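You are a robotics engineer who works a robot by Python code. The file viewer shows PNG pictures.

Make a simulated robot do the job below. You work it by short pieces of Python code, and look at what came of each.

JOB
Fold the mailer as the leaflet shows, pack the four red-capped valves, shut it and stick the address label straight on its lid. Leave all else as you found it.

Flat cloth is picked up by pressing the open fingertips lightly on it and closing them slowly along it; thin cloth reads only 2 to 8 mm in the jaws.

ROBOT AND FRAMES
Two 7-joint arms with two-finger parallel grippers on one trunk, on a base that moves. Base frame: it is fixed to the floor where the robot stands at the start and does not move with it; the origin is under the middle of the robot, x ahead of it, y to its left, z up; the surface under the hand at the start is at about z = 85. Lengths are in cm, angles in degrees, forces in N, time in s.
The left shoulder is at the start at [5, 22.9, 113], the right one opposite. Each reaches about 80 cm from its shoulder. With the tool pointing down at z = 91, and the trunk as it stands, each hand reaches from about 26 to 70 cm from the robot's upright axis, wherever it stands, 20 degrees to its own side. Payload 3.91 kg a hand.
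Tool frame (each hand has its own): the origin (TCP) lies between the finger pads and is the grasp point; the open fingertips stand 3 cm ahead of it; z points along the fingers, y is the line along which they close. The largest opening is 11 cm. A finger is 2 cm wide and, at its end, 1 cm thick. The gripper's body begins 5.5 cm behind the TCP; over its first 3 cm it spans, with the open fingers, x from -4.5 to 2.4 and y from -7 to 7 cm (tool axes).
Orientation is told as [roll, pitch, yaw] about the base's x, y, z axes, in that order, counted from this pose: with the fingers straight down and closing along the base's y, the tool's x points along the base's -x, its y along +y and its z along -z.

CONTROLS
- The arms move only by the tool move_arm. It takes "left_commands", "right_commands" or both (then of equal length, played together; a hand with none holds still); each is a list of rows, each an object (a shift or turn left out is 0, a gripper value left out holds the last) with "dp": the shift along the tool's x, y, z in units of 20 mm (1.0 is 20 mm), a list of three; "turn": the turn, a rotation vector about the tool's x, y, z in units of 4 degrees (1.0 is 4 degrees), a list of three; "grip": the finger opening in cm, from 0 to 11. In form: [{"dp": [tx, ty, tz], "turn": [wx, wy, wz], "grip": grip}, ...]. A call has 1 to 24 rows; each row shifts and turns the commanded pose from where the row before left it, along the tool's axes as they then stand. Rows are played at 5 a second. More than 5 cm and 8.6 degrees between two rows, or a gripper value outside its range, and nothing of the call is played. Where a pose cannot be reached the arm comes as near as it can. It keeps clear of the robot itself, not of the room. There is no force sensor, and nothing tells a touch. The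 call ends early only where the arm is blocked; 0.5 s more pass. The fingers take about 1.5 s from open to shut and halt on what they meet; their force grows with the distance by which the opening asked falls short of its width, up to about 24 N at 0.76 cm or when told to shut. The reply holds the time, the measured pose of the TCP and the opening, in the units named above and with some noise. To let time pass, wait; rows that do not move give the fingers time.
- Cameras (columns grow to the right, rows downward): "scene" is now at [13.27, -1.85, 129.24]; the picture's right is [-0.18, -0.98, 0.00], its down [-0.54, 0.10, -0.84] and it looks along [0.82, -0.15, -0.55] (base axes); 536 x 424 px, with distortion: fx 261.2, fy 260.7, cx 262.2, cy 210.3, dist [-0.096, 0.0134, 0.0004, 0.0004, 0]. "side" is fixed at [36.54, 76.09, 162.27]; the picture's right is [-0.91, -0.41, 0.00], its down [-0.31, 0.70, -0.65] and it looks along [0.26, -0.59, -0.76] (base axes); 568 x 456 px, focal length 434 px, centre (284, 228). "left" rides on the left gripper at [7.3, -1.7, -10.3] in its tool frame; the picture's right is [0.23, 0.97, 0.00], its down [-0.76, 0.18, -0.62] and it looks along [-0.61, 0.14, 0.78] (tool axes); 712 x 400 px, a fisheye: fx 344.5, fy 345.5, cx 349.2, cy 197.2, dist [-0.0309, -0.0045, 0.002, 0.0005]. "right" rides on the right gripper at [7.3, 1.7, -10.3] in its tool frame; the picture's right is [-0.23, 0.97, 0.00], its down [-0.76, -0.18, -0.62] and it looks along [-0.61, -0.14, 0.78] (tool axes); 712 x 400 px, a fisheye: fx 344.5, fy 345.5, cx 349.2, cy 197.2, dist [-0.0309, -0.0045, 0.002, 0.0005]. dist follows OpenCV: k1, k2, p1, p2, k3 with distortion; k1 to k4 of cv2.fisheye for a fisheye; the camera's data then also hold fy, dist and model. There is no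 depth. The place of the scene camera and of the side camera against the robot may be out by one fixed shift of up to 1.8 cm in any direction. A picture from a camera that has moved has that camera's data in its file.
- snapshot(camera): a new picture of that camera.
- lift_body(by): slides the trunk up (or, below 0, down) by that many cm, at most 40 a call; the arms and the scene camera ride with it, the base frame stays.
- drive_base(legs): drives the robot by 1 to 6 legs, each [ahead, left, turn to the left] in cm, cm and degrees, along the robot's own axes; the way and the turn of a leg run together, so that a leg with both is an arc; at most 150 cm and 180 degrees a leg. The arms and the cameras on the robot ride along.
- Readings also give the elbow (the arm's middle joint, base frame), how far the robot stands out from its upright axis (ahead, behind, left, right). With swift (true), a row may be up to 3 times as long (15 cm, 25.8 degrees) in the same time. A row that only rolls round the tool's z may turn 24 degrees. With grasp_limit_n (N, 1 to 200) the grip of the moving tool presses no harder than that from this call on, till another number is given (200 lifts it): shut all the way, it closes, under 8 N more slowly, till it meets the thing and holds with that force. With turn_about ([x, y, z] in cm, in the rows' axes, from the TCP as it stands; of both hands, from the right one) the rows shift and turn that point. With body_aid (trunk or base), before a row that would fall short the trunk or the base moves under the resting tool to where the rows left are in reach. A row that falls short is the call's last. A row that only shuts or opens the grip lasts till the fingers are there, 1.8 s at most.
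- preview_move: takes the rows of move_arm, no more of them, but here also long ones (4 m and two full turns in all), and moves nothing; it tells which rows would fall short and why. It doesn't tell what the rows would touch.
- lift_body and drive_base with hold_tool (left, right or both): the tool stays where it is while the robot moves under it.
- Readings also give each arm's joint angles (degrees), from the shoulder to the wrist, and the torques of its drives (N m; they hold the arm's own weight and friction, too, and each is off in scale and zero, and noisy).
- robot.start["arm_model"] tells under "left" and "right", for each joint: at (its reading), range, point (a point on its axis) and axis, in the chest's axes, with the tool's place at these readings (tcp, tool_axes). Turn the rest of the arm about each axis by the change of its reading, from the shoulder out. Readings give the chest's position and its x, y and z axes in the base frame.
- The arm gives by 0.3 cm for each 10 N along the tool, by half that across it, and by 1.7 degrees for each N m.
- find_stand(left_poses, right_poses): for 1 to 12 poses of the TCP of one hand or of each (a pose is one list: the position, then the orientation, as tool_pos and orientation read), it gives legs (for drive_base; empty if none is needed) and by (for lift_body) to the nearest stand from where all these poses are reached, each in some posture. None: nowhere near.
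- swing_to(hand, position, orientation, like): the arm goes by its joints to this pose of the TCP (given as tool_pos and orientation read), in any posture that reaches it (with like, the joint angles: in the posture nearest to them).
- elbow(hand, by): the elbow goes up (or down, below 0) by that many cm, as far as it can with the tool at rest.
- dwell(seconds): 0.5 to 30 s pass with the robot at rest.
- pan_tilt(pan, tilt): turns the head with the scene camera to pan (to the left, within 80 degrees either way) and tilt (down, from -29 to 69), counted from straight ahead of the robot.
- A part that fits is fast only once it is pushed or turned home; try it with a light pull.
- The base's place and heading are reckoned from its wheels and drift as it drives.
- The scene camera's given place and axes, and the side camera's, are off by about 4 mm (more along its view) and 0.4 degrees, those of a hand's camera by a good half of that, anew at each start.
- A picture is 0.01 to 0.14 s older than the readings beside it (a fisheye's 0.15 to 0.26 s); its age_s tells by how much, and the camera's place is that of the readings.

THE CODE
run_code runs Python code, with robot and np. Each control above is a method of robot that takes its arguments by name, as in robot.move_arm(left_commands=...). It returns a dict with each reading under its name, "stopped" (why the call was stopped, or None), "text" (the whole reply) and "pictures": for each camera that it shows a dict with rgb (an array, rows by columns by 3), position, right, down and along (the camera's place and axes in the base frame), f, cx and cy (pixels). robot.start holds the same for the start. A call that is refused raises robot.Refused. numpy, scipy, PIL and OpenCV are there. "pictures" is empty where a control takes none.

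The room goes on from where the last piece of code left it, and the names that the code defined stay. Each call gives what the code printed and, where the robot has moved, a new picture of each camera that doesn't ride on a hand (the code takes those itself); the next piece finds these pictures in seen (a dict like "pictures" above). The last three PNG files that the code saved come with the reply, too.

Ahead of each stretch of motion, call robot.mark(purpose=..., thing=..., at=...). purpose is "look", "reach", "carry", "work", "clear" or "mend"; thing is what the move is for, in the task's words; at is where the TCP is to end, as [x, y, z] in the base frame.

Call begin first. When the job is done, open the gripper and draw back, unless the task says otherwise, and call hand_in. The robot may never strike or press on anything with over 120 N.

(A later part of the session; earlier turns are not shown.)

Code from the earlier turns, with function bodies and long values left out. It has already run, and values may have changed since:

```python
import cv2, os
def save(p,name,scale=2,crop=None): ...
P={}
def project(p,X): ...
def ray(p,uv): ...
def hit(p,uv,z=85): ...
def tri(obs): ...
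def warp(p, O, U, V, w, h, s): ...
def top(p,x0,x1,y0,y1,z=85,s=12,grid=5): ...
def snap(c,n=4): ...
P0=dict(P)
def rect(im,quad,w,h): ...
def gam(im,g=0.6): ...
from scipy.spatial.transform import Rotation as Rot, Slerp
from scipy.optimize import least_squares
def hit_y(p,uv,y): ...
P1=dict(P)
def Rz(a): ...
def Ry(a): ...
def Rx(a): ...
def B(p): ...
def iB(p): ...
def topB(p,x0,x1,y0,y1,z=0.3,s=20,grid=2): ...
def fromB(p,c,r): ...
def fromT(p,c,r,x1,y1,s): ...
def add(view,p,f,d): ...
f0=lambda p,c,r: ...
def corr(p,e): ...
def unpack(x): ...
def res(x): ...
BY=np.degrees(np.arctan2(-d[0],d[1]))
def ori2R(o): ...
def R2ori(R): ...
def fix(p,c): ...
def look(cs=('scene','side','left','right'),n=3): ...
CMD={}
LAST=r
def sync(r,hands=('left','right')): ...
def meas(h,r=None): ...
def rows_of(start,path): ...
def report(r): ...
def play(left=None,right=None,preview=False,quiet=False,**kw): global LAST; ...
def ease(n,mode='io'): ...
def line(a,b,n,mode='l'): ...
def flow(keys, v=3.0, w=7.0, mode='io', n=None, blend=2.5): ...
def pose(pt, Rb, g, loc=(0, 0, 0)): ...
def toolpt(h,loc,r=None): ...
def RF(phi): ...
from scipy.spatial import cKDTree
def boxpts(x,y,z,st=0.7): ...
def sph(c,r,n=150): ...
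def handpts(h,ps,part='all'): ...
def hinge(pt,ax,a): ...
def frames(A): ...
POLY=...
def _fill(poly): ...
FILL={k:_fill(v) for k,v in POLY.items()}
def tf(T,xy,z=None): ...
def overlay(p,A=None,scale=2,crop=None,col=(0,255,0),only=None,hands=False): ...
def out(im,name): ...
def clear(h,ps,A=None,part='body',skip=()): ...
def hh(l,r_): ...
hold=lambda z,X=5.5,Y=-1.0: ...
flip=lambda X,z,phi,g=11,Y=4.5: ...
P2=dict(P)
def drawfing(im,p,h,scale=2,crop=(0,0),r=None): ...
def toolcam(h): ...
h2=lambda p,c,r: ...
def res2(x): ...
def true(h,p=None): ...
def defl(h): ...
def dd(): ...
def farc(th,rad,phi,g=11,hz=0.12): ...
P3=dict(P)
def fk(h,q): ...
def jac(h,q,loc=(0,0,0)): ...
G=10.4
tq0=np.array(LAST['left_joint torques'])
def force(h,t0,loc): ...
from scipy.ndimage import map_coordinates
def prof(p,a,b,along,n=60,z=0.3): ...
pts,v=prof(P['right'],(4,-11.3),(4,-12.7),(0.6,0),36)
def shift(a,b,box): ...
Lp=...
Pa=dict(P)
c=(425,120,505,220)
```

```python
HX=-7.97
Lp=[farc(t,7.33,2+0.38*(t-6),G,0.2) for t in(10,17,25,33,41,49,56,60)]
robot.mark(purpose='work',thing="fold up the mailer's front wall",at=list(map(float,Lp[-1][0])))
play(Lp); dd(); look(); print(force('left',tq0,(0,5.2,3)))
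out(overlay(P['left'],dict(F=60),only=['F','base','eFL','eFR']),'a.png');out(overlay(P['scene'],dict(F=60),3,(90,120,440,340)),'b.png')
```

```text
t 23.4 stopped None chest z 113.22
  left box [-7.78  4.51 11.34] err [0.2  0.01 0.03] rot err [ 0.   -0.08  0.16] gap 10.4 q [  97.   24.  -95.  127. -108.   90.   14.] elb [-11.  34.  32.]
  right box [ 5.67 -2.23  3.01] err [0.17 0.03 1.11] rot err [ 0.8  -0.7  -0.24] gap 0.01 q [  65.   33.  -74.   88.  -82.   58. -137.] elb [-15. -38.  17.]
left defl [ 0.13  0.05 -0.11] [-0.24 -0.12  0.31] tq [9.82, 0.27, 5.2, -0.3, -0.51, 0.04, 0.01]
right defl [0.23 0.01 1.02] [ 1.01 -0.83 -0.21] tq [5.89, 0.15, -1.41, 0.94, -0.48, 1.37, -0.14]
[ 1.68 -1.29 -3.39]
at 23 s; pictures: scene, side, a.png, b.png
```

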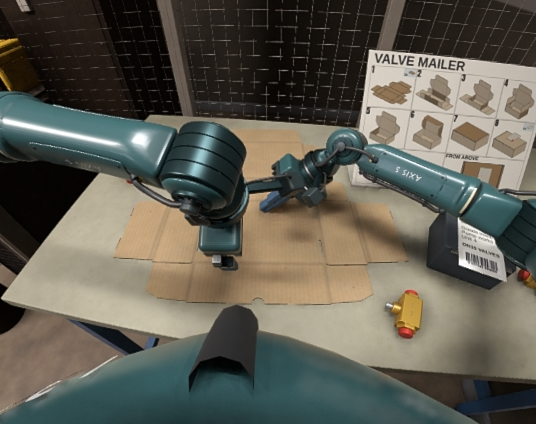

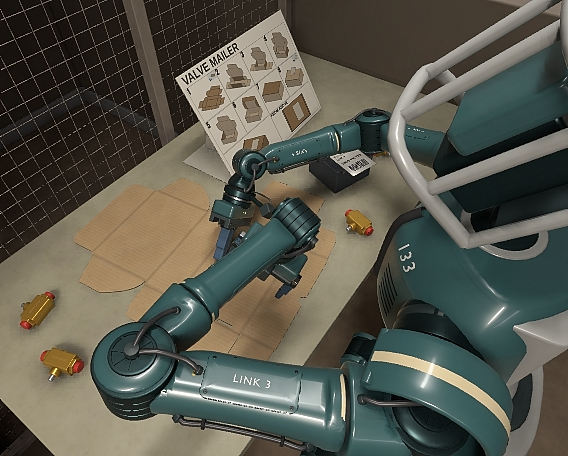

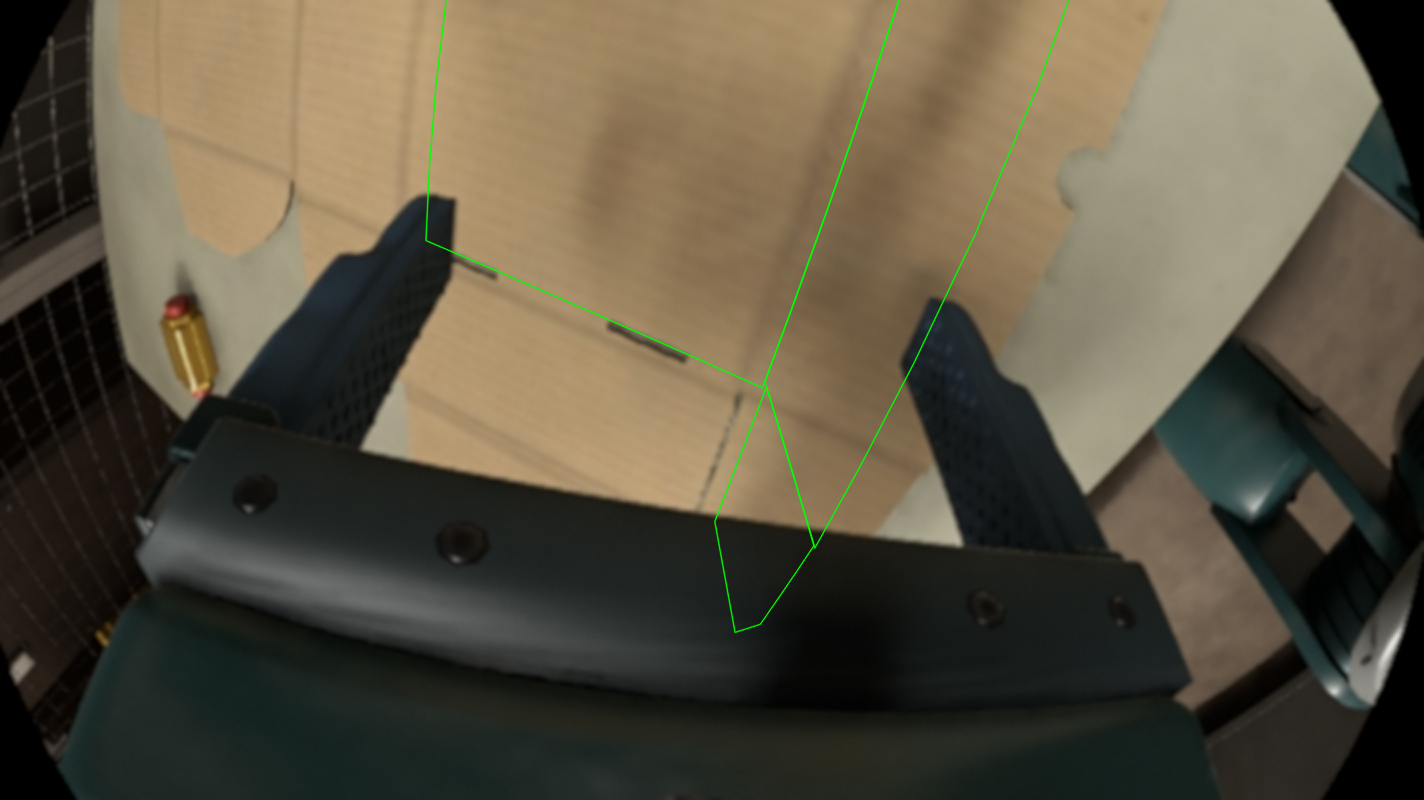

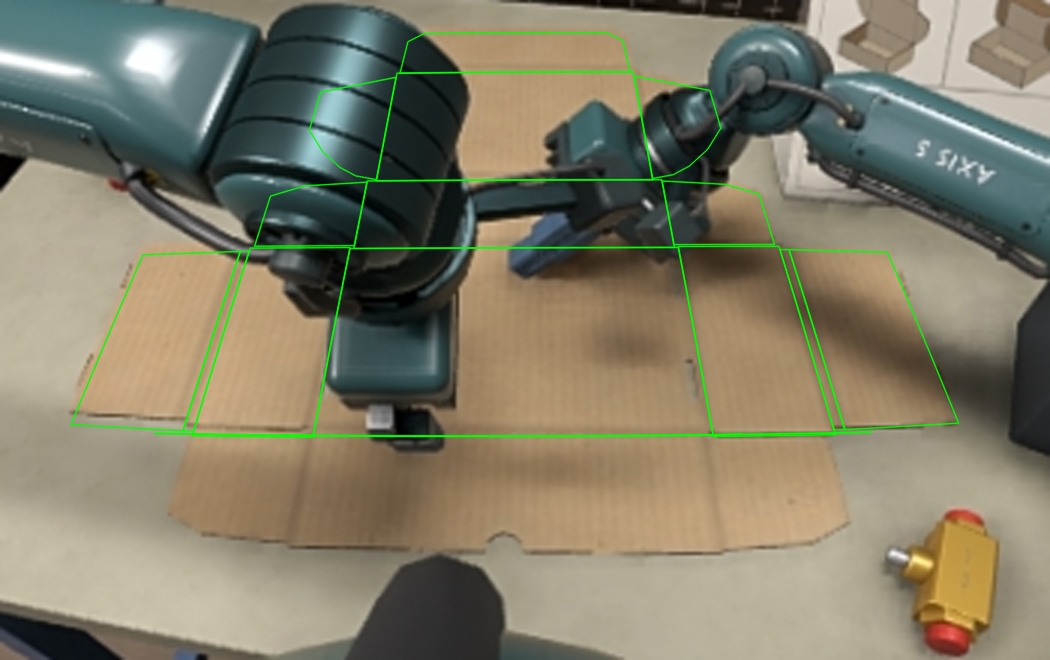

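```python
def reds(p,amin=3):
    im=p['rgb'].astype(float); m=((im[...,0]>1.9*im[...,1])&(im[...,0]>1.8*im[...,2])&(im[...,0]>70)).astype(np.uint8)
    n,l,st,c=cv2.connectedComponentsWithStats(m); return [c[i] for i in range(1,n) if st[i,4]>=amin]
views={'S0':fix(P0['scene'],'scene'),'D':fix(P0['side'],'side'),'S1':fix(P1['scene'],'scene'),'R0':fix(P0['right'],'right'),'R1':fix(P1['right'],'right'),'L0':fix(P0['left'],'left')}
for k,p in views.items():
    print(k,[tuple(hit(p,c,87.3)[0,:2].round(1).tolist()) for c in reds(p)])
a=top(views['S1'],30,110,-30,90,z=85.05,s=10); b=top(views['D'],30,110,-30,90,z=85.05,s=10)
out(a,'a.png'); out(b,'b.png')
# table edge from pictures
def edgefit(p,ys,x0=lambda y:43.7+0.197*(y-29.3)):
    o=[]
    for y in ys:
        xs=x0(y)+np.linspace(-2,2,81); uv=project(p,np.c_[xs,np.full(81,y),np.full(81,85.05)])
        v=map_coordinates(p['rgb'][...,1].astype(float),uv.T[::-1],order=1); g=np.convolve(np.gradient(v),np.ones(5)/5,'same'); i=np.argmax(g[3:-3])+3
        o.append((y,round(xs[i]-x0(y),2),round(g[i],1)))
    return o
print(edgefit(views['D'],range(12,62,6)))
print(edgefit(views['S1'],[-20,-10,0,10,20,42,48,54,60,66,72]))
print(edgefit(views['L0'],range(26,70,6)))
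print(edgefit(views['R0'],range(-40,30,10)))
print(edgefit(P['left'],range(20,46,4)))
```

```text
S0 [(99.0, 51.4), (83.3, 60.4), (53.1, -19.7), (51.8, -19.1), (49.3, -25.6), (48.2, -24.9), (51.1, 4.6), (44.6, 8.1)]
D [(51.3, 5.4), (45.0, 8.9), (99.6, 51.8), (99.0, 58.9), (91.2, 62.3), (83.9, 61.3)]
S1 [(98.7, 51.4), (97.8, 58.3), (83.1, 60.4), (52.4, -19.3), (51.1, 4.8), (44.7, 8.3)]
R0 [(44.8, 7.9), (50.9, 4.5), (48.7, -25.3), (52.4, -19.3), (83.3, 59.7)]
R1 [(48.7, -25.7), (52.6, -19.3), (83.3, 60.0), (90.8, 61.2), (99.0, 51.2)]
L0 [(48.5, -25.0), (52.4, -19.0), (51.1, 4.8)]
[(12, np.float64(0.35), np.float64(10.5)), (18, np.float64(0.25), np.float64(11.0)), (24, np.float64(0.35), np.float64(13.7)), (30, np.float64(0.35), np.float64(14.9)), (36, np.float64(0.4), np.float64(16.0)), (42, np.float64(0.4), np.float64(16.7)), (48, np.float64(0.45), np.float64(15.8)), (54, np.float64(0.5), np.float64(16.9)), (60, np.float64(0.5), np.float64(16.4))]
[(-20, np.float64(-1.85), np.float64(0.0)), (-10, np.float64(-0.95), np.float64(17.4)), (0, np.float64(0.25), np.float64(12.9)), (10, np.float64(0.25), np.float64(15.6)), (20, np.float64(1.85), np.float64(11.0)), (42, np.float64(0.6), np.float64(8.3)), (48, np.float64(0.2), np.float64(15.0)), (54, np.float64(0.2), np.float64(14.8)), (60, np.float64(0.2), np.float64(13.9)), (66, np.float64(0.2), np.float64(10.7)), (72, np.float64(0.2), np.float64(11.2))]
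[(26, np.float64(0.45), np.float64(7.3)), (32, np.float64(0.45), np.float64(8.9)), (38, np.float64(0.5), np.float64(8.4)), (44, np.float64(0.5), np.float64(8.8)), (50, np.float64(0.5), np.float64(8.9)), (56, np.float64(0.55), np.float64(7.6)), (62, np.float64(0.6), np.float64(6.2)), (68, np.float64(0.55), np.float64(7.3))]
[(-40, np.float64(0.15), np.float64(4.3)), (-30, np.float64(0.2), np.float64(5.5)), (-20, np.float64(-1.6), np.float64(13.0)), (-10, np.float64(-1.55), np.float64(16.6)), (0, np.float64(0.35), np.float64(13.3)), (10, np.float64(0.35), np.float64(12.4)), (20, np.float64(0.0), np.float64(12.8))]
[(20, np.float64(1.2), np.float64(0.0)), (24, np.float64(0.6), np.float64(15.3)), (28, np.float64(0.6), np.float64(15.4)), (32, np.float64(0.55), np.float64(17.0)), (36, np.float64(0.5), np.float64(15.9)), (40, np.float64(0.5), np.float64(17.3)), (44, np.float64(-0.65), np.float64(1.1))]
at 23 s; pictures: a.png, b.png
```

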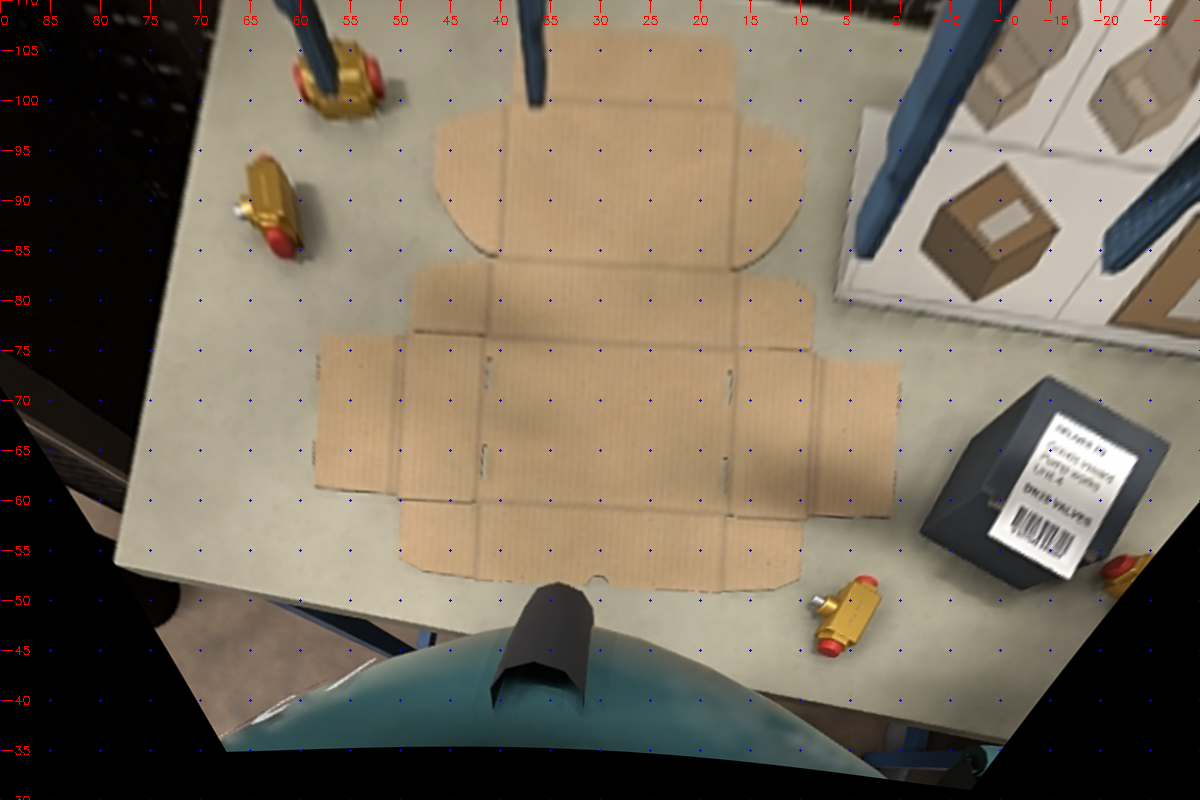

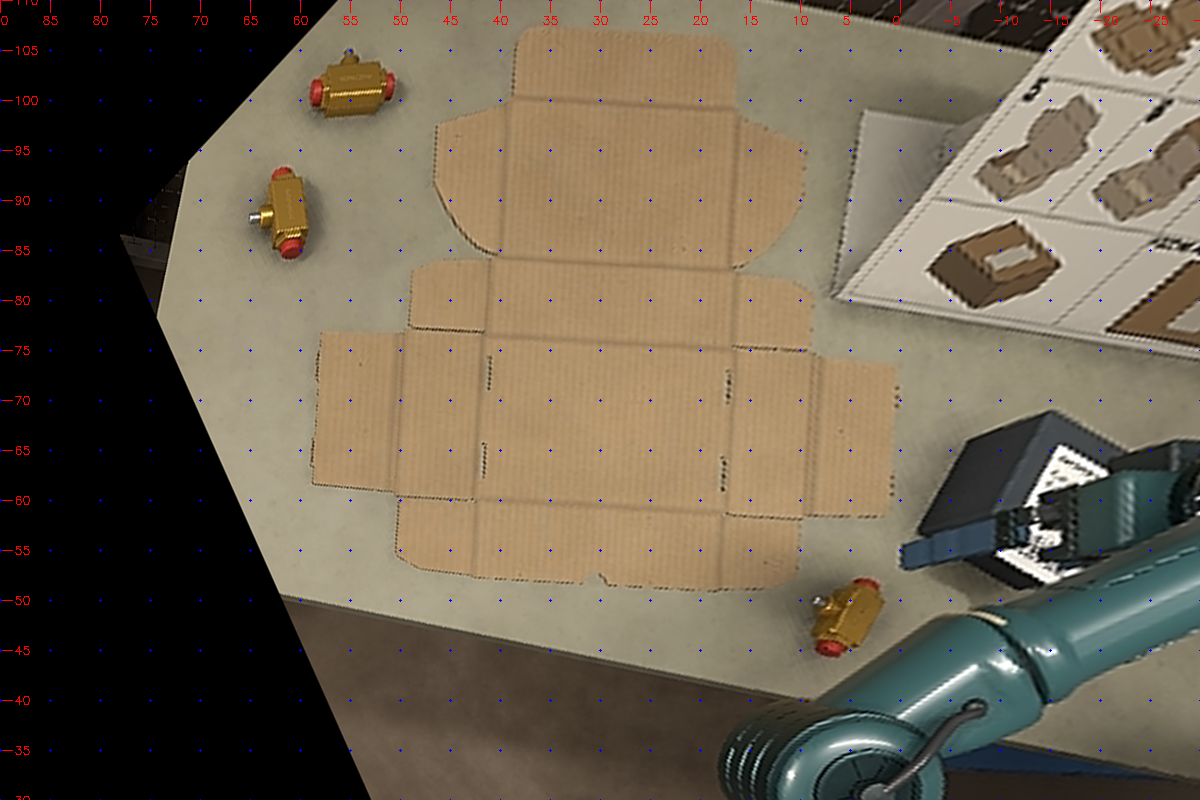

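```python
out(gam(np.hstack([top(P['left'],-50,70,-10,130,z=0,s=4,grid=10),top(P2['left'],-50,70,-10,130,z=0,s=4,grid=10)])),'a.png')
# present blank pose from the scene picture
def blankpose(p,ref,boxes):
    o=[]
    for box in boxes:
        A=cv2.cvtColor(topB(ref,*box,grid=0),cv2.COLOR_RGB2GRAY).astype(np.float32)
        big=(box[0]-1.5,box[1]+1.5,box[2]-1.5,box[3]+1.5)
        Bb=cv2.cvtColor(topB(p,*big,grid=0),cv2.COLOR_RGB2GRAY).astype(np.float32)
        hp=lambda I:cv2.GaussianBlur(I,(0,0),1.5)-cv2.GaussianBlur(I,(0,0),8)
        m=cv2.matchTemplate(hp(Bb),hp(A),cv2.TM_CCOEFF_NORMED); _,v,_,loc=cv2.minMaxLoc(m); o.append((round(v,2),(30-loc[1])/20,(30-loc[0])/20))
    return o
print(blankpose(P['scene'],views['S1'],[(-10,-5,-30,-18),(-10,-5,18,30),(-17,-13,-3,2)]))
VAL={'A':np.array([[51.1,4.7],[44.8,8.1]]),'B':np.array([[52.5,-19.2],[48.6,-25.3]]),'C':np.array([[83.4,60.3],[90.9,61.5]]),'D':np.array([[99.1,51.4],[98.4,58.6]])}
allp=np.vstack([FILL[k] for k in POLY])
def sweep(legs,p0=np.array([23.1,32.2]),h0=-2.95,b0=np.array([67.65,29.35]),bh=-3.8):
    rel=(b0-p0)@Rz(h0)[:2,:2]; p=p0.copy(); h=h0; best={k:99 for k in VAL}
    for a,l,t in legs:
        for i in range(30):
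            p=p+Rz(h+t/60)[:2,:2]@[a/30,l/30]; h+=t/30
            c=p+Rz(h)[:2,:2]@rel; W=allp@Rz(bh+h-h0)[:2,:2].T+c; tr=cKDTree(W)
            for k,v in VAL.items(): best[k]=min(best[k],round(float(tr.query(np.linspace(v[0],v[1],8))[0].min()),1))
    n=Rz(-11.2)[:2,0]; print('robot',p,h,'box',c,bh+h-h0,'inside edge',(c-[44.1,29.3])@n,best)
sweep([[-5,13.5,-3],[-11.5,2.2,-4.4]])
sweep([[-3.5,12.5,-3],[-13,3.0,-4.4]])
```

```text
[(0.8, 0.05, 0.15), (0.75, 0.85, 0.25), (0.56, 0.3, 0.35)]
robot [ 8.09 49.85] -10.349999999999989 box [51.91 41.29] -11.199999999999989 inside edge 5.328329471905724 {'A': 5.1, 'B': 21.7, 'C': 3.9, 'D': 3.6}
robot [ 8.14 49.74] -10.349999999999989 box [51.95 41.18] -11.199999999999989 inside edge 5.395223107001196 {'A': 5.3, 'B': 21.7, 'C': 3.5, 'D': 2.9}
at 23 s; pictures: a.png
```

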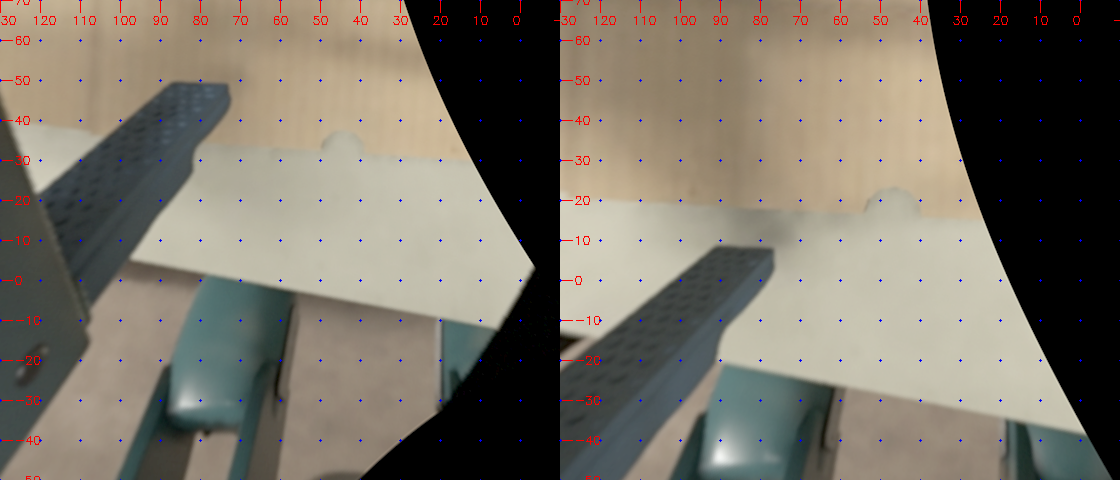

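```python
Hnow=hold(-0.38)
tgt=flip(-4.2,-0.12,0,G,Y=10)
Lp=flow([CMD['left'],flip(-6,4,6,G,Y=10),flip(-4.2,1.2,0,G,Y=10),tgt],v=2.2,blend=1.0)
print(min(hh(a,Hnow) for a in Lp))
robot.mark(purpose='reach',thing="the mailer blank",at=list(map(float,tgt[0])))
play(Lp,line(CMD['right'],Hnow,4)); dd()
def drive(legs,**kw):
    global LAST
    old={h:np.mean([true(h)[0] for _ in range(1)],0) for h in CMD}
    c0=np.array(LAST['chest position']); A0=np.array(LAST['chest axes']).T
    r=robot.drive_base(legs=legs,**kw); LAST=r
    c1=np.array(r['chest position']); A1=np.array(r['chest axes']).T
    dyaw=np.degrees(np.arctan2(A1[1,0],A1[0,0])-np.arctan2(A0[1,0],A0[0,0])); Rr=Rz(dyaw); c1[2]=c0[2]
    for h in CMD:
        if kw.get('hold_tool') in(h,'both'): continue
        p,R,g=CMD[h]; CMD[h]=(c1+Rr@(p-c0),Rr@R,g)
    print(r['text'].split('\n')[0:2],r['robot x, y, heading'],c1,dyaw); report(r); return c0,c1,dyaw
BO=B([0.42,0.2,0]); BY-=0.95
robot.mark(purpose='carry',thing="the mailer blank, to the table's edge",at=[63,50,88])
c0,c1,dy=drive([[-5,13.3,-3]])
BO=c1+Rz(dy)@(BO-c0); BY+=dy
look(); dd()
out(overlay(P['scene']),'a.png'); out(overlay(P['left']),'b.png')
```

```text
2.0
t 25.7 stopped None chest z 113.24
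  left box [1.1  9.94 3.31] err [ 0.1  -0.06  0.43] rot err [0.   0.   0.16] gap 10.39 q [ 87.  30. -97.  98. -94.  82. -21.] elb [-11.  37.  26.]
  right box [ 5.63 -2.26  2.95] err [0.13 0.01 0.43] rot err [ 0.5  -0.5  -0.14] gap 0.01 q [  65.   33.  -74.   88.  -82.   58. -136.] elb [-14. -37.  17.]
left defl [ 0.09 -0.03  0.25] [-0.07 -0.05  0.27] tq [8.87, -0.34, 3.5, -0.26, -0.23, -0.29, -0.02]
right defl [0.13 0.03 0.55] [ 0.65 -0.74 -0.13] tq [8.24, -0.6, 1.5, 2.64, 0.26, 0.9, -0.14]
['t: 27.5', 'left_tool_pos: [65.25, 50.46, 88.16]'] [19.48, 45.69, -6.1] [ 19.09  45.79 113.24] -3.0694380906232244
t 27.5 stopped None chest z 113.17
  left box [-3.79 20.76  3.16] err [-0.05  0.12  0.28] rot err [ 0.1  -0.1   0.13] gap 10.36 q [ 87.  30. -97.  98. -94.  82. -21.] elb [-15.  48.  26.]
  right box [0.18 8.36 3.03] err [-0.12  0.14  0.51] rot err [ 0.09 -0.3  -0.17] gap 0.01 q [  65.   33.  -74.   88.  -82.   58. -136.] elb [-21. -26.  17.]
left defl [-0.13  0.18  0.32] [-0.07  0.01  0.32] tq [9.28, -0.63, 3.26, -0.07, -0.26, -0.58, -0.04]
right defl [0.04 0.08 0.41] [ 0.29 -0.4  -0.08] tq [9.33, -0.97, 2.51, 1.94, 0.12, 0.19, -0.21]
at 28 s; pictures: scene, side, a.png, b.png
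```

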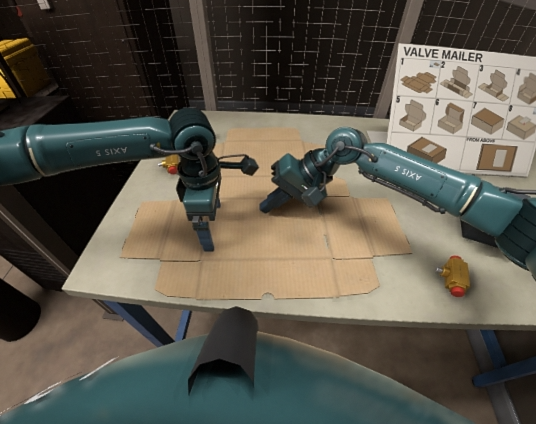

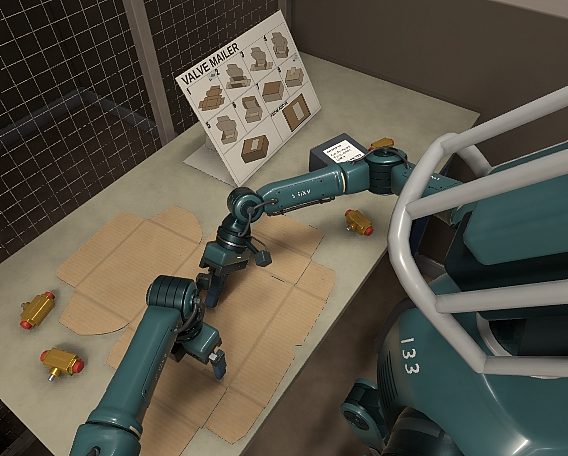

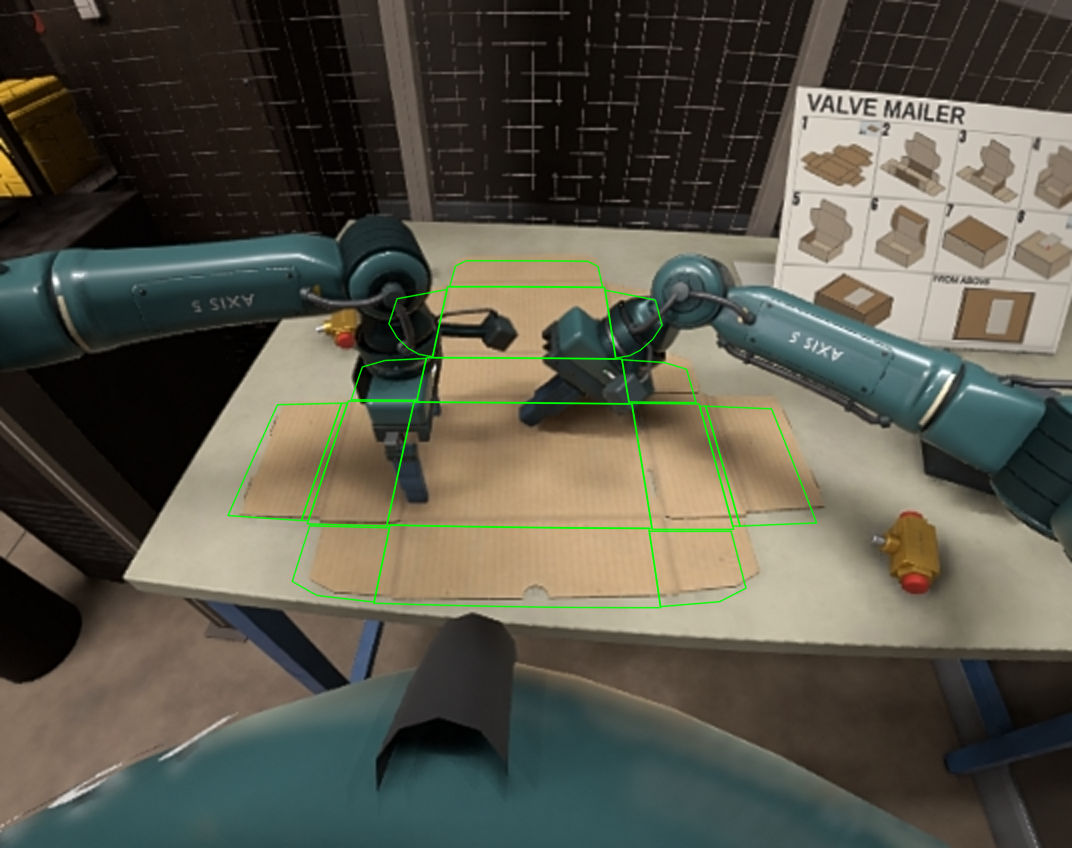

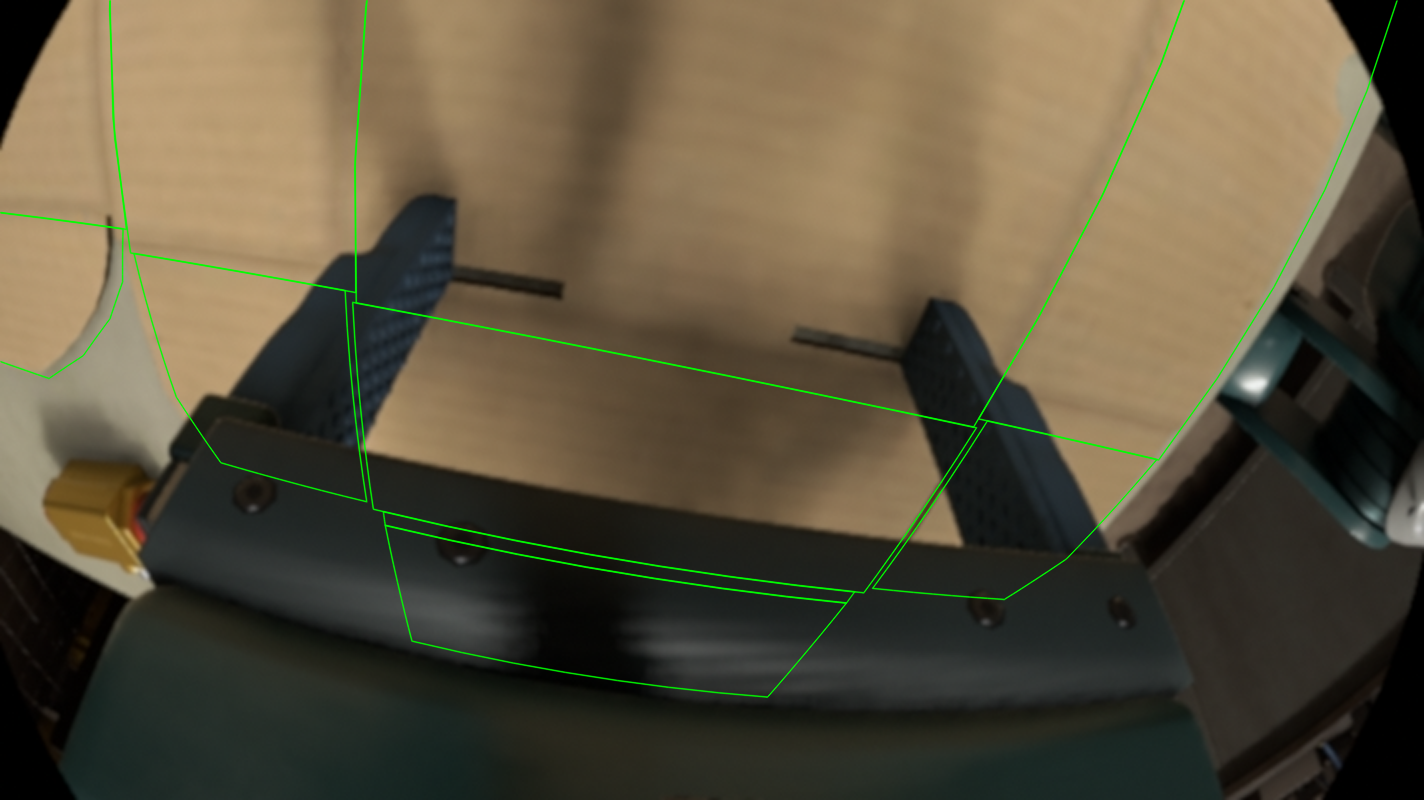

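```python
print('bin',hit(P['scene'],[[38,315],[15,340]],0))
FLAT={'base','F','Bk','lid','tuck','eFL','eFR','eBL','eBR','dL','dR','sL','sR','r1L','r1R','r2L','r2R'}
EDG=[((-7.85,20.9),(-7.55,28.55),(-1,0)),((7.85,20.9),(7.55,28.55),(1,0)),((-2.5,28.55),(2.5,28.55),(0,1)),((-15.8,1.5),(-15.8,12),(-1,0)),((-14,19.9),(-8.6,19.9),(0,1)),((14,19.9),(8.6,19.9),(0,1)),((23,18.3),(28.5,18.3),(0,1)),((38.8,0),(38.8,9),(1,0))]
EDG+=[((a[0],-a[1]),(b[0],-b[1]),(n[0],-n[1])) for a,b,n in EDG]
def fitflat(p,rng=1.6,edges=None,z=0.2):
    im=p['rgb'].astype(float); ch=cv2.GaussianBlur((im[...,0]-im[...,1])/(im.sum(-1)/3+10),(0,0),.7); rows=[]
    for a,b,n in (edges or EDG):
        n=np.array(n,float)
        for q in np.linspace(a,b,7)[1:-1]:
            s_=np.linspace(-rng,rng,65); W=B(np.c_[q+s_[:,None]*n,np.full(65,z)]); uv=project(p,W)
            if uv.min()<2 or uv[:,0].max()>im.shape[1]-3 or uv[:,1].max()>im.shape[0]-3: continue
            v=map_coordinates(ch,uv.T[::-1],order=1)
            if v[:4].mean()<.15 or v[-4:].mean()>.12 or v[-4:].mean()<-.03 or v.max()>.5: continue
            mid=(v[:4].mean()+v[-4:].mean())/2; i=np.where(v>mid)[0][-1]
            if i>=63: continue
            rows.append((q,n,s_[i]))
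    f=lambda x:np.array([n@(x[:2]+np.radians(x[2])*np.array([-q[1],q[0]]))-d for q,n,d in rows])
    s_=least_squares(f,np.zeros(3),loss='soft_l1',f_scale=.1); return s_.x,len(rows),np.median(abs(s_.fun))
print(fitflat(P['scene'],2.2),fitflat(P['side'],2.2))
x=fitflat(P['scene'],2.2)[0]; BO=B([x[0],x[1],0]); BY+=x[2]; print(BO,BY,fitflat(P['scene'],1),fitflat(P['side'],1))
sweep([[-12.6,3.5,-5.6]],np.array(LAST['chest position'][:2]),-6.05,BO[:2],BY)
```

```text
bin [[ 85.15 156.01   0.  ]
 [ 72.62 163.25   0.  ]]
(array([ 0.98, -1.16,  1.5 ]), 61, np.float64(0.15072118909124566)) (array([ 1.3 , -0.79,  1.11]), 47, np.float64(0.21395818628370367))
[64.52 39.39 85.  ] -5.473397745468622 (array([ 0.04, -0.04,  0.2 ]), 65, np.float64(0.1854012537759276)) (array([ 0.12,  0.27, -0.03]), 56, np.float64(0.17462661616015))
robot [ 7.18 51.18] -11.650000000000013 box [51.77 40.38] -11.073397745468636 inside edge 5.372348936527837 {'A': 4.5, 'B': 30.1, 'C': 4.4, 'D': 3.9}
at 28 s; pictures: none, as the robot has not moved
```

```python
robot.mark(purpose='carry',thing="the mailer blank, to the table's edge",at=[53,51,88])
c0,c1,dy=drive([[-14.0,4.2,-6.0]])
BO=c1+Rz(dy)@(BO-c0); BY+=dy
look(); dd()
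for i in range(2):
    x=fitflat(P['scene'],2.2 if i==0 else 1); print(x); x=x[0]; BO=B([x[0],x[1],0]); BY+=x[2]
print(BO,BY,fitflat(P['side'],1),(BO[:2]-[44.1,29.3])@Rz(-11.2)[:2,0])
out(topB(P['scene'],-20,40,-34,34,z=.15,s=18),'a.png'); out(overlay(P['left']),'b.png'); out(overlay(P['right']),'c.png')
```

```text
['t: 29.0', 'left_tool_pos: [52.45, 52.07, 88.35]'] [6.21, 51.9, -11.7] [  6.15  52.04 113.17] -5.813719096737792
t 29.0 stopped None chest z 113.17
  left box [-13.22  11.48   3.35] err [-0.14  0.17  0.47] rot err [0.11 0.09 0.24] gap 10.4 q [ 87.  30. -97.  98. -94.  82. -21.] elb [-22.  40.  26.]
  right box [-10.12  -1.34   3.09] err [-0.15  0.05  0.57] rot err [ 0.36 -0.34  0.04] gap 0.01 q [  65.   33.  -74.   88.  -82.   59. -136.] elb [-34. -34.  18.]
left defl [-0.08  0.14  0.23] [-0.21  0.04  0.19] tq [11.19, -0.1, 5.45, -0.52, -0.12, -0.04, -0.08]
right defl [ 0.01 -0.05  0.62] [ 0.35 -0.47 -0.03] tq [12.46, 0.15, 5.08, 1.15, -0.03, -0.25, -0.19]
(array([-1.12,  0.42, -2.25]), 10, np.float64(0.36013788031009963))
(array([-0.14,  0.09,  1.26]), 7, np.float64(0.061528886589930554))
[49.57 41.82 85.  ] -12.277952576616233 (array([-0.19, -0.22,  1.11]), 4, np.float64(0.2585954322830172)) 2.934759383143582
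at 29 s; pictures: scene, side, a.png, b.png, c.png
```

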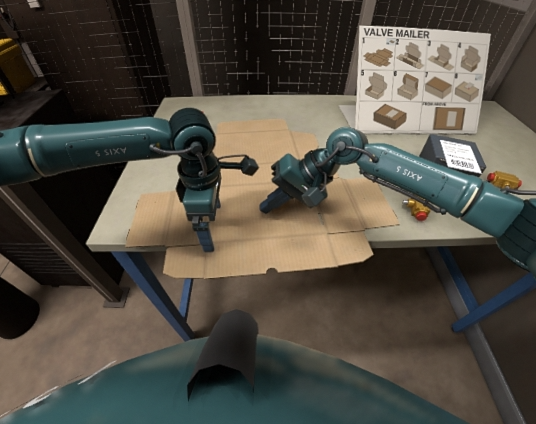

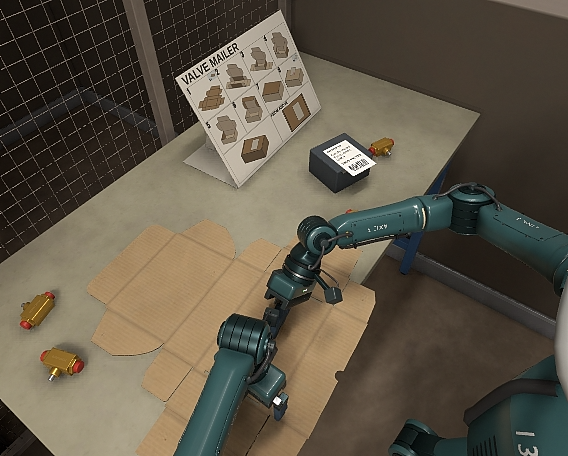

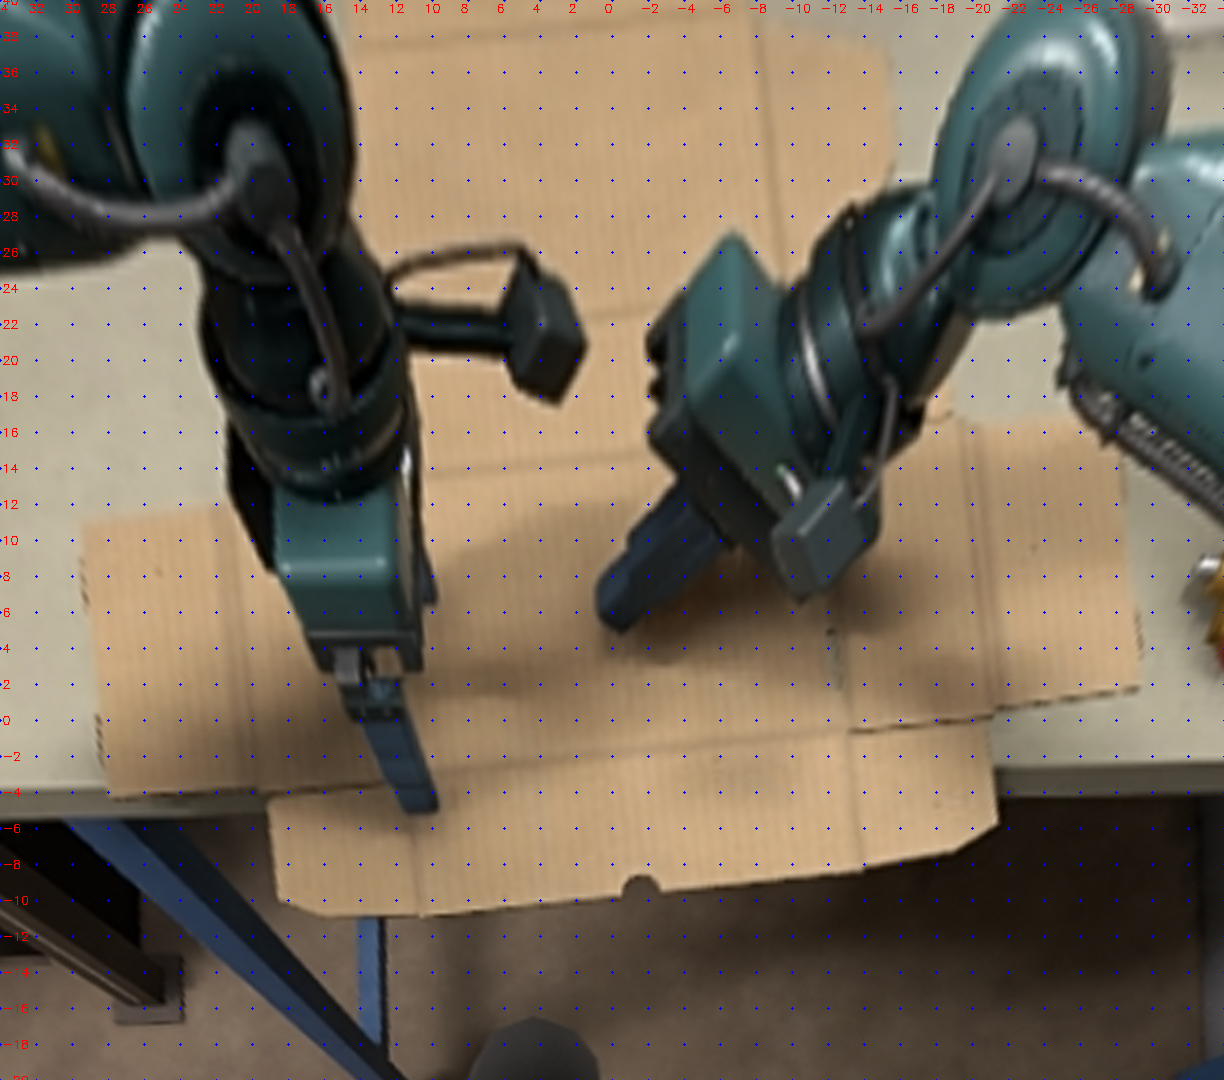

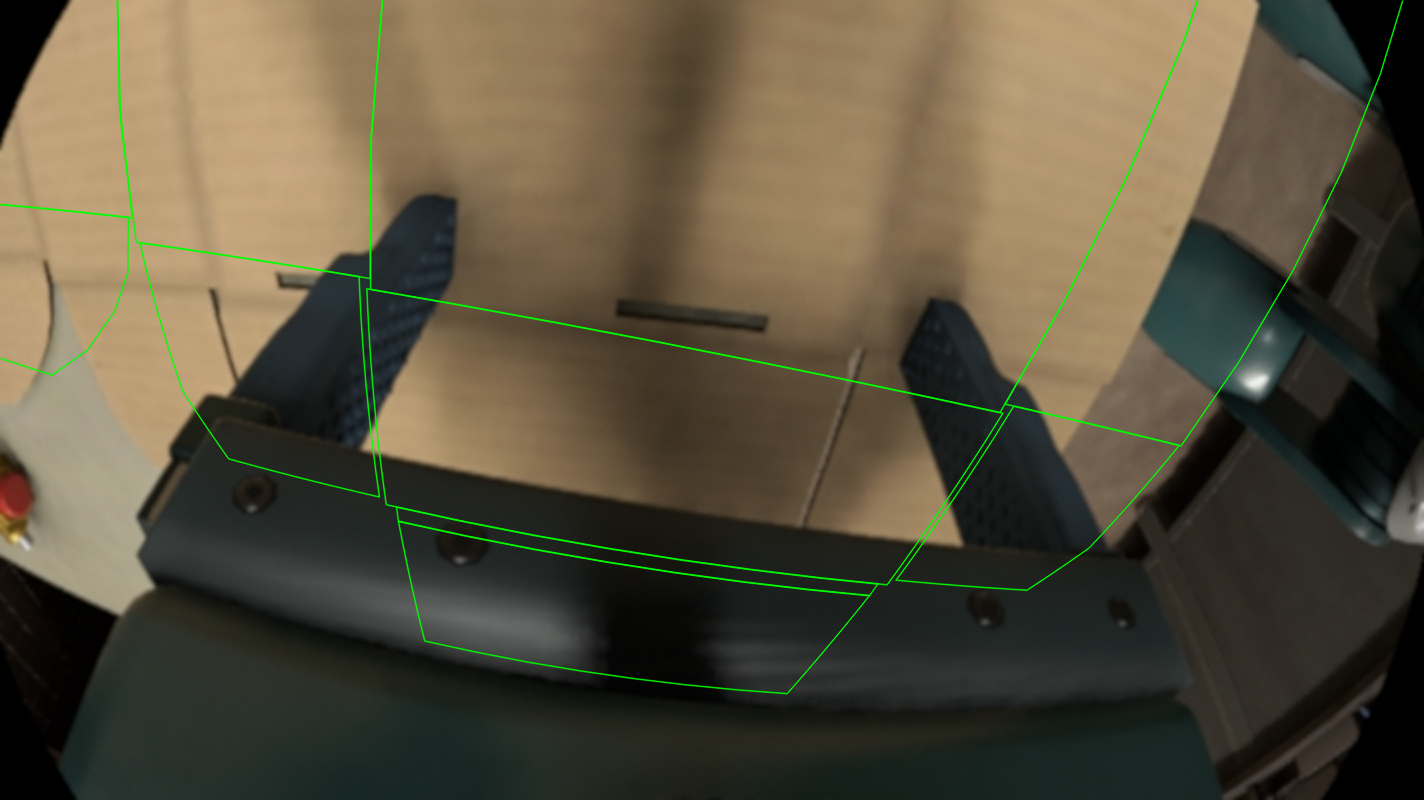

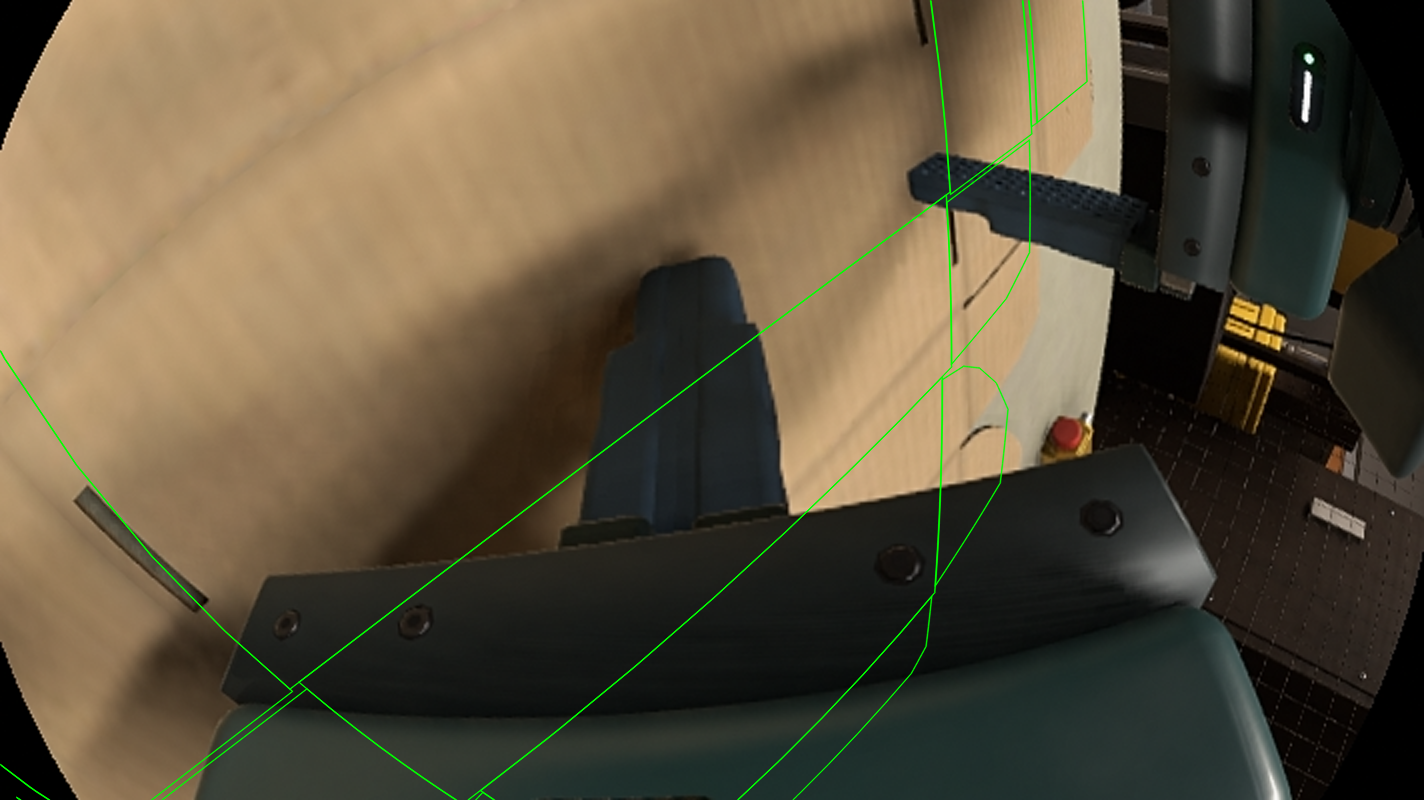

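```python
BO=B([6.3,-0.4,0]); BY+=6.0
for i in range(2):
    x=fitflat(P['scene'],1.6 if i==0 else 1); print(x); x=x[0]; BO=B([x[0],x[1],0]); BY+=x[2]
print(BO,BY,fitflat(P['side'],1))
def tabedge(p,Ys,X0):
    o=[]
    for Y in Ys:
        xs=X0+np.linspace(-5,5,201); W=B(np.c_[xs,np.full(201,Y),np.full(201,.05)]); uv=project(p,W)
        v=map_coordinates(p['rgb'][...,1].astype(float),uv.T[::-1],order=1); g=np.convolve(np.gradient(v),np.ones(7)/7,'same')[4:-4]
        i=[j for j in range(1,len(g)-1) if g[j]>.5*g.max() and g[j]>=g[j-1] and g[j]>=g[j+1]][-1]+4
        o.append((Y,round(float(xs[i]),2),round(float((W[i,:2]-[44.1,29.3])@Rz(-11.2)[:2,0]),2)))
    return o
print(tabedge(P['scene'],[-40,-35,-30,-25,31,34],-10))
def avgtrue(h,n=6):
    T=[true(h) for _ in range(n)]; return np.mean([t[0] for t in T],0),Rot.from_matrix([t[1] for t in T]).mean().as_matrix(),CMD[h][2]
for h in CMD:
    a=avgtrue(h); print(h,iB(a[0]),iB(meas(h)[0]),iB(CMD[h][0]),np.std([true(h)[0] for _ in range(5)],0))
print(toolpt('left',(0,5.2,3)),toolpt('left',(0,-5.2,3)),toolpt('right',(0,-1,3)))
out(overlay(P['scene']),'a.png')
```

```text
(array([0.19, 0.36, 0.1 ]), 47, np.float64(0.18027691656038347))
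(array([-0.03, -0.  ,  0.05]), 51, np.float64(0.18577202630694267))
[55.84 40.42 85.  ] -6.128551551359659 (array([-0.02,  0.4 , -0.46]), 45, np.float64(0.17885528267198705))
[(-40, -12.85, 0.1), (-35, -5.6, 6.88), (-30, -11.95, 0.11), (-25, -7.65, 3.95), (31, -6.85, -0.2), (34, -6.6, -0.22)]
left [-4.54 11.2   3.11] [-4.62 11.22  3.35] [-4.48 11.05  2.88] [0. 0. 0.]
right [-1.21 -1.64  3.14] [-1.37 -1.55  3.09] [-1.22 -1.6   2.52] [0. 0. 0.]
[-9.8  11.72  0.36] [ 0.55 10.73  0.34] [-1.22 -0.28  0.2 ]
at 29 s; pictures: a.png
```

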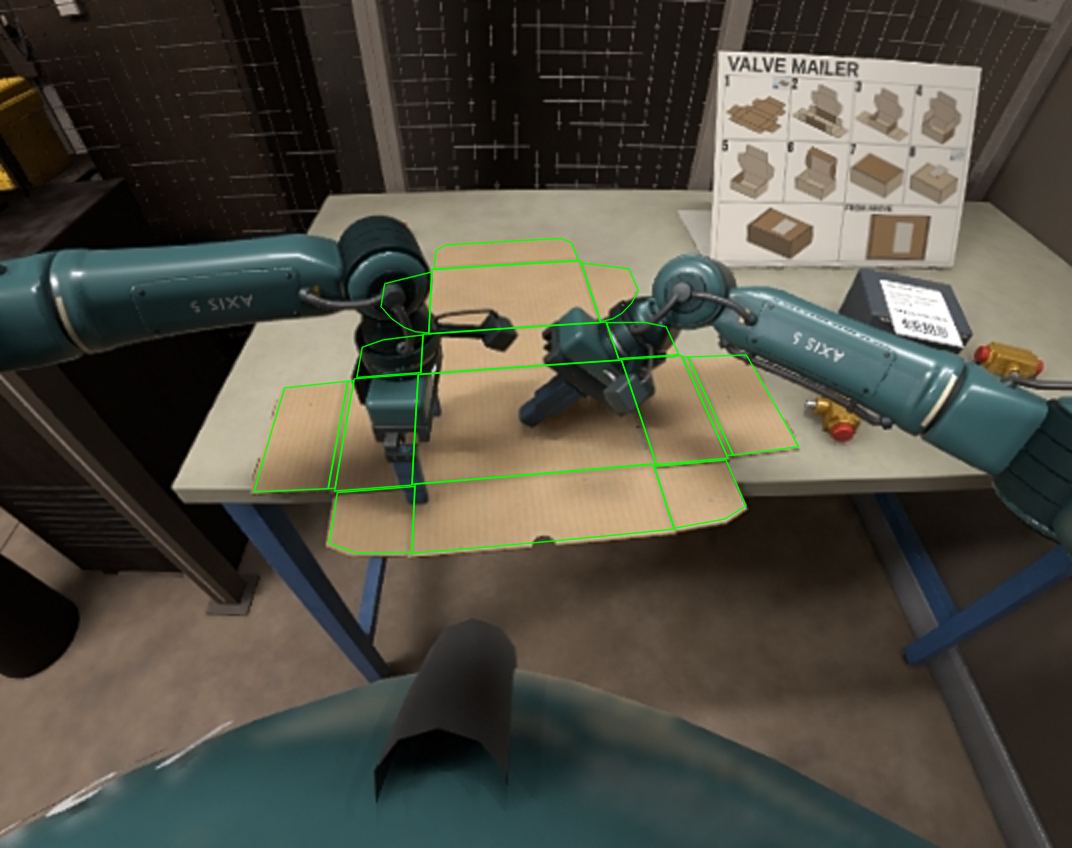

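```python
def resync(h,g=None):
    a=true(h); b=meas(h); CMD[h]=((a[0]+b[0])/2,Rot.from_matrix([a[1],b[1]]).mean().as_matrix(),CMD[h][2] if g is None else g)
resync('left'); resync('right')
def rotabout(ps,pt,R,d=(0,0,0)):
    return (pt+R@(ps[0]-pt)+np.array(d,float),R@ps[1],ps[2])
def RB(R): return Rz(BY)@R@Rz(-BY)
ft=CMD['left'][0]+CMD['left'][1]@[0,-5.2,3]
l1=rotabout(CMD['left'],ft,RB(Ry(2.5)),(0,0,-0.42)); r1=rotabout(CMD['right'],ft,np.eye(3),(0,0,-0.45))
n_=Rz(-11.2)[:,0]; t_=Rz(-11.2)[:,1]; dv=-4.9*n_+0.3*t_; dyw=-5.4
l2=rotabout(l1,BO,Rz(dyw),dv); r2_=rotabout(r1,BO,Rz(dyw),dv)
robot.mark(purpose='carry',thing="the mailer blank, to the table's edge",at=list(map(float,l2[0])))
play(line(CMD['left'],l1,2)+line(l1,l2,8,'io'),line(CMD['right'],r1,2)+line(r1,r2_,8,'io')); dd()
BO=BO+dv; BY+=dyw
look()
for i in range(2):
    x=fitflat(P['scene'],1.6 if i==0 else 1); print(x); x=x[0]; BO=B([x[0],x[1],0]); BY+=x[2]
print(BO,BY,fitflat(P['side'],1),(BO[:2]-[44.1,29.3])@n_[:2])
out(topB(P['scene'],-20,40,-34,34,z=.15,s=18),'a.png'); out(overlay(P['left']),'b.png'); out(overlay(P['right']),'c.png')
```

```text
t 31.6 stopped None chest z 113.17
  left box [-7.92 12.29  3.47] err [ 0.3  -0.02  0.43] rot err [-0.03 -1.17  0.12] gap 10.4 q [ 87.  33. -97. 106. -94.  83. -22.] elb [-15.  41.  26.]
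  right box [-6.18 -0.85  3.06] err [ 0.11 -0.12  0.39] rot err [ 0.04 -0.43 -0.36] gap 0.01 q [  63.   39.  -77.  104.  -92.   52. -118.] elb [-27. -38.  17.]
left defl [0.33 0.01 0.32] [-0.05 -1.09  0.25] tq [7.15, 0.23, 2.74, 1.31, 0.79, -0.19, -0.14]
right defl [-0.04 -0.24  0.48] [ 0.07 -0.62 -0.41] tq [8.46, 0.04, 1.93, 2.92, 0.52, 0.48, -0.04]
(array([0.96, 0.2 , 1.39]), 21, np.float64(0.1025926845456906))
(array([ 0.26, -0.07,  0.45]), 32, np.float64(0.10253012412590916))
[52.32 41.56 85.  ] -9.689826095855498 (array([ 0.14,  0.33, -0.24]), 40, np.float64(0.18192319824773548)) 5.6836341032226825
at 32 s; pictures: scene, side, a.png, b.png, c.png
```

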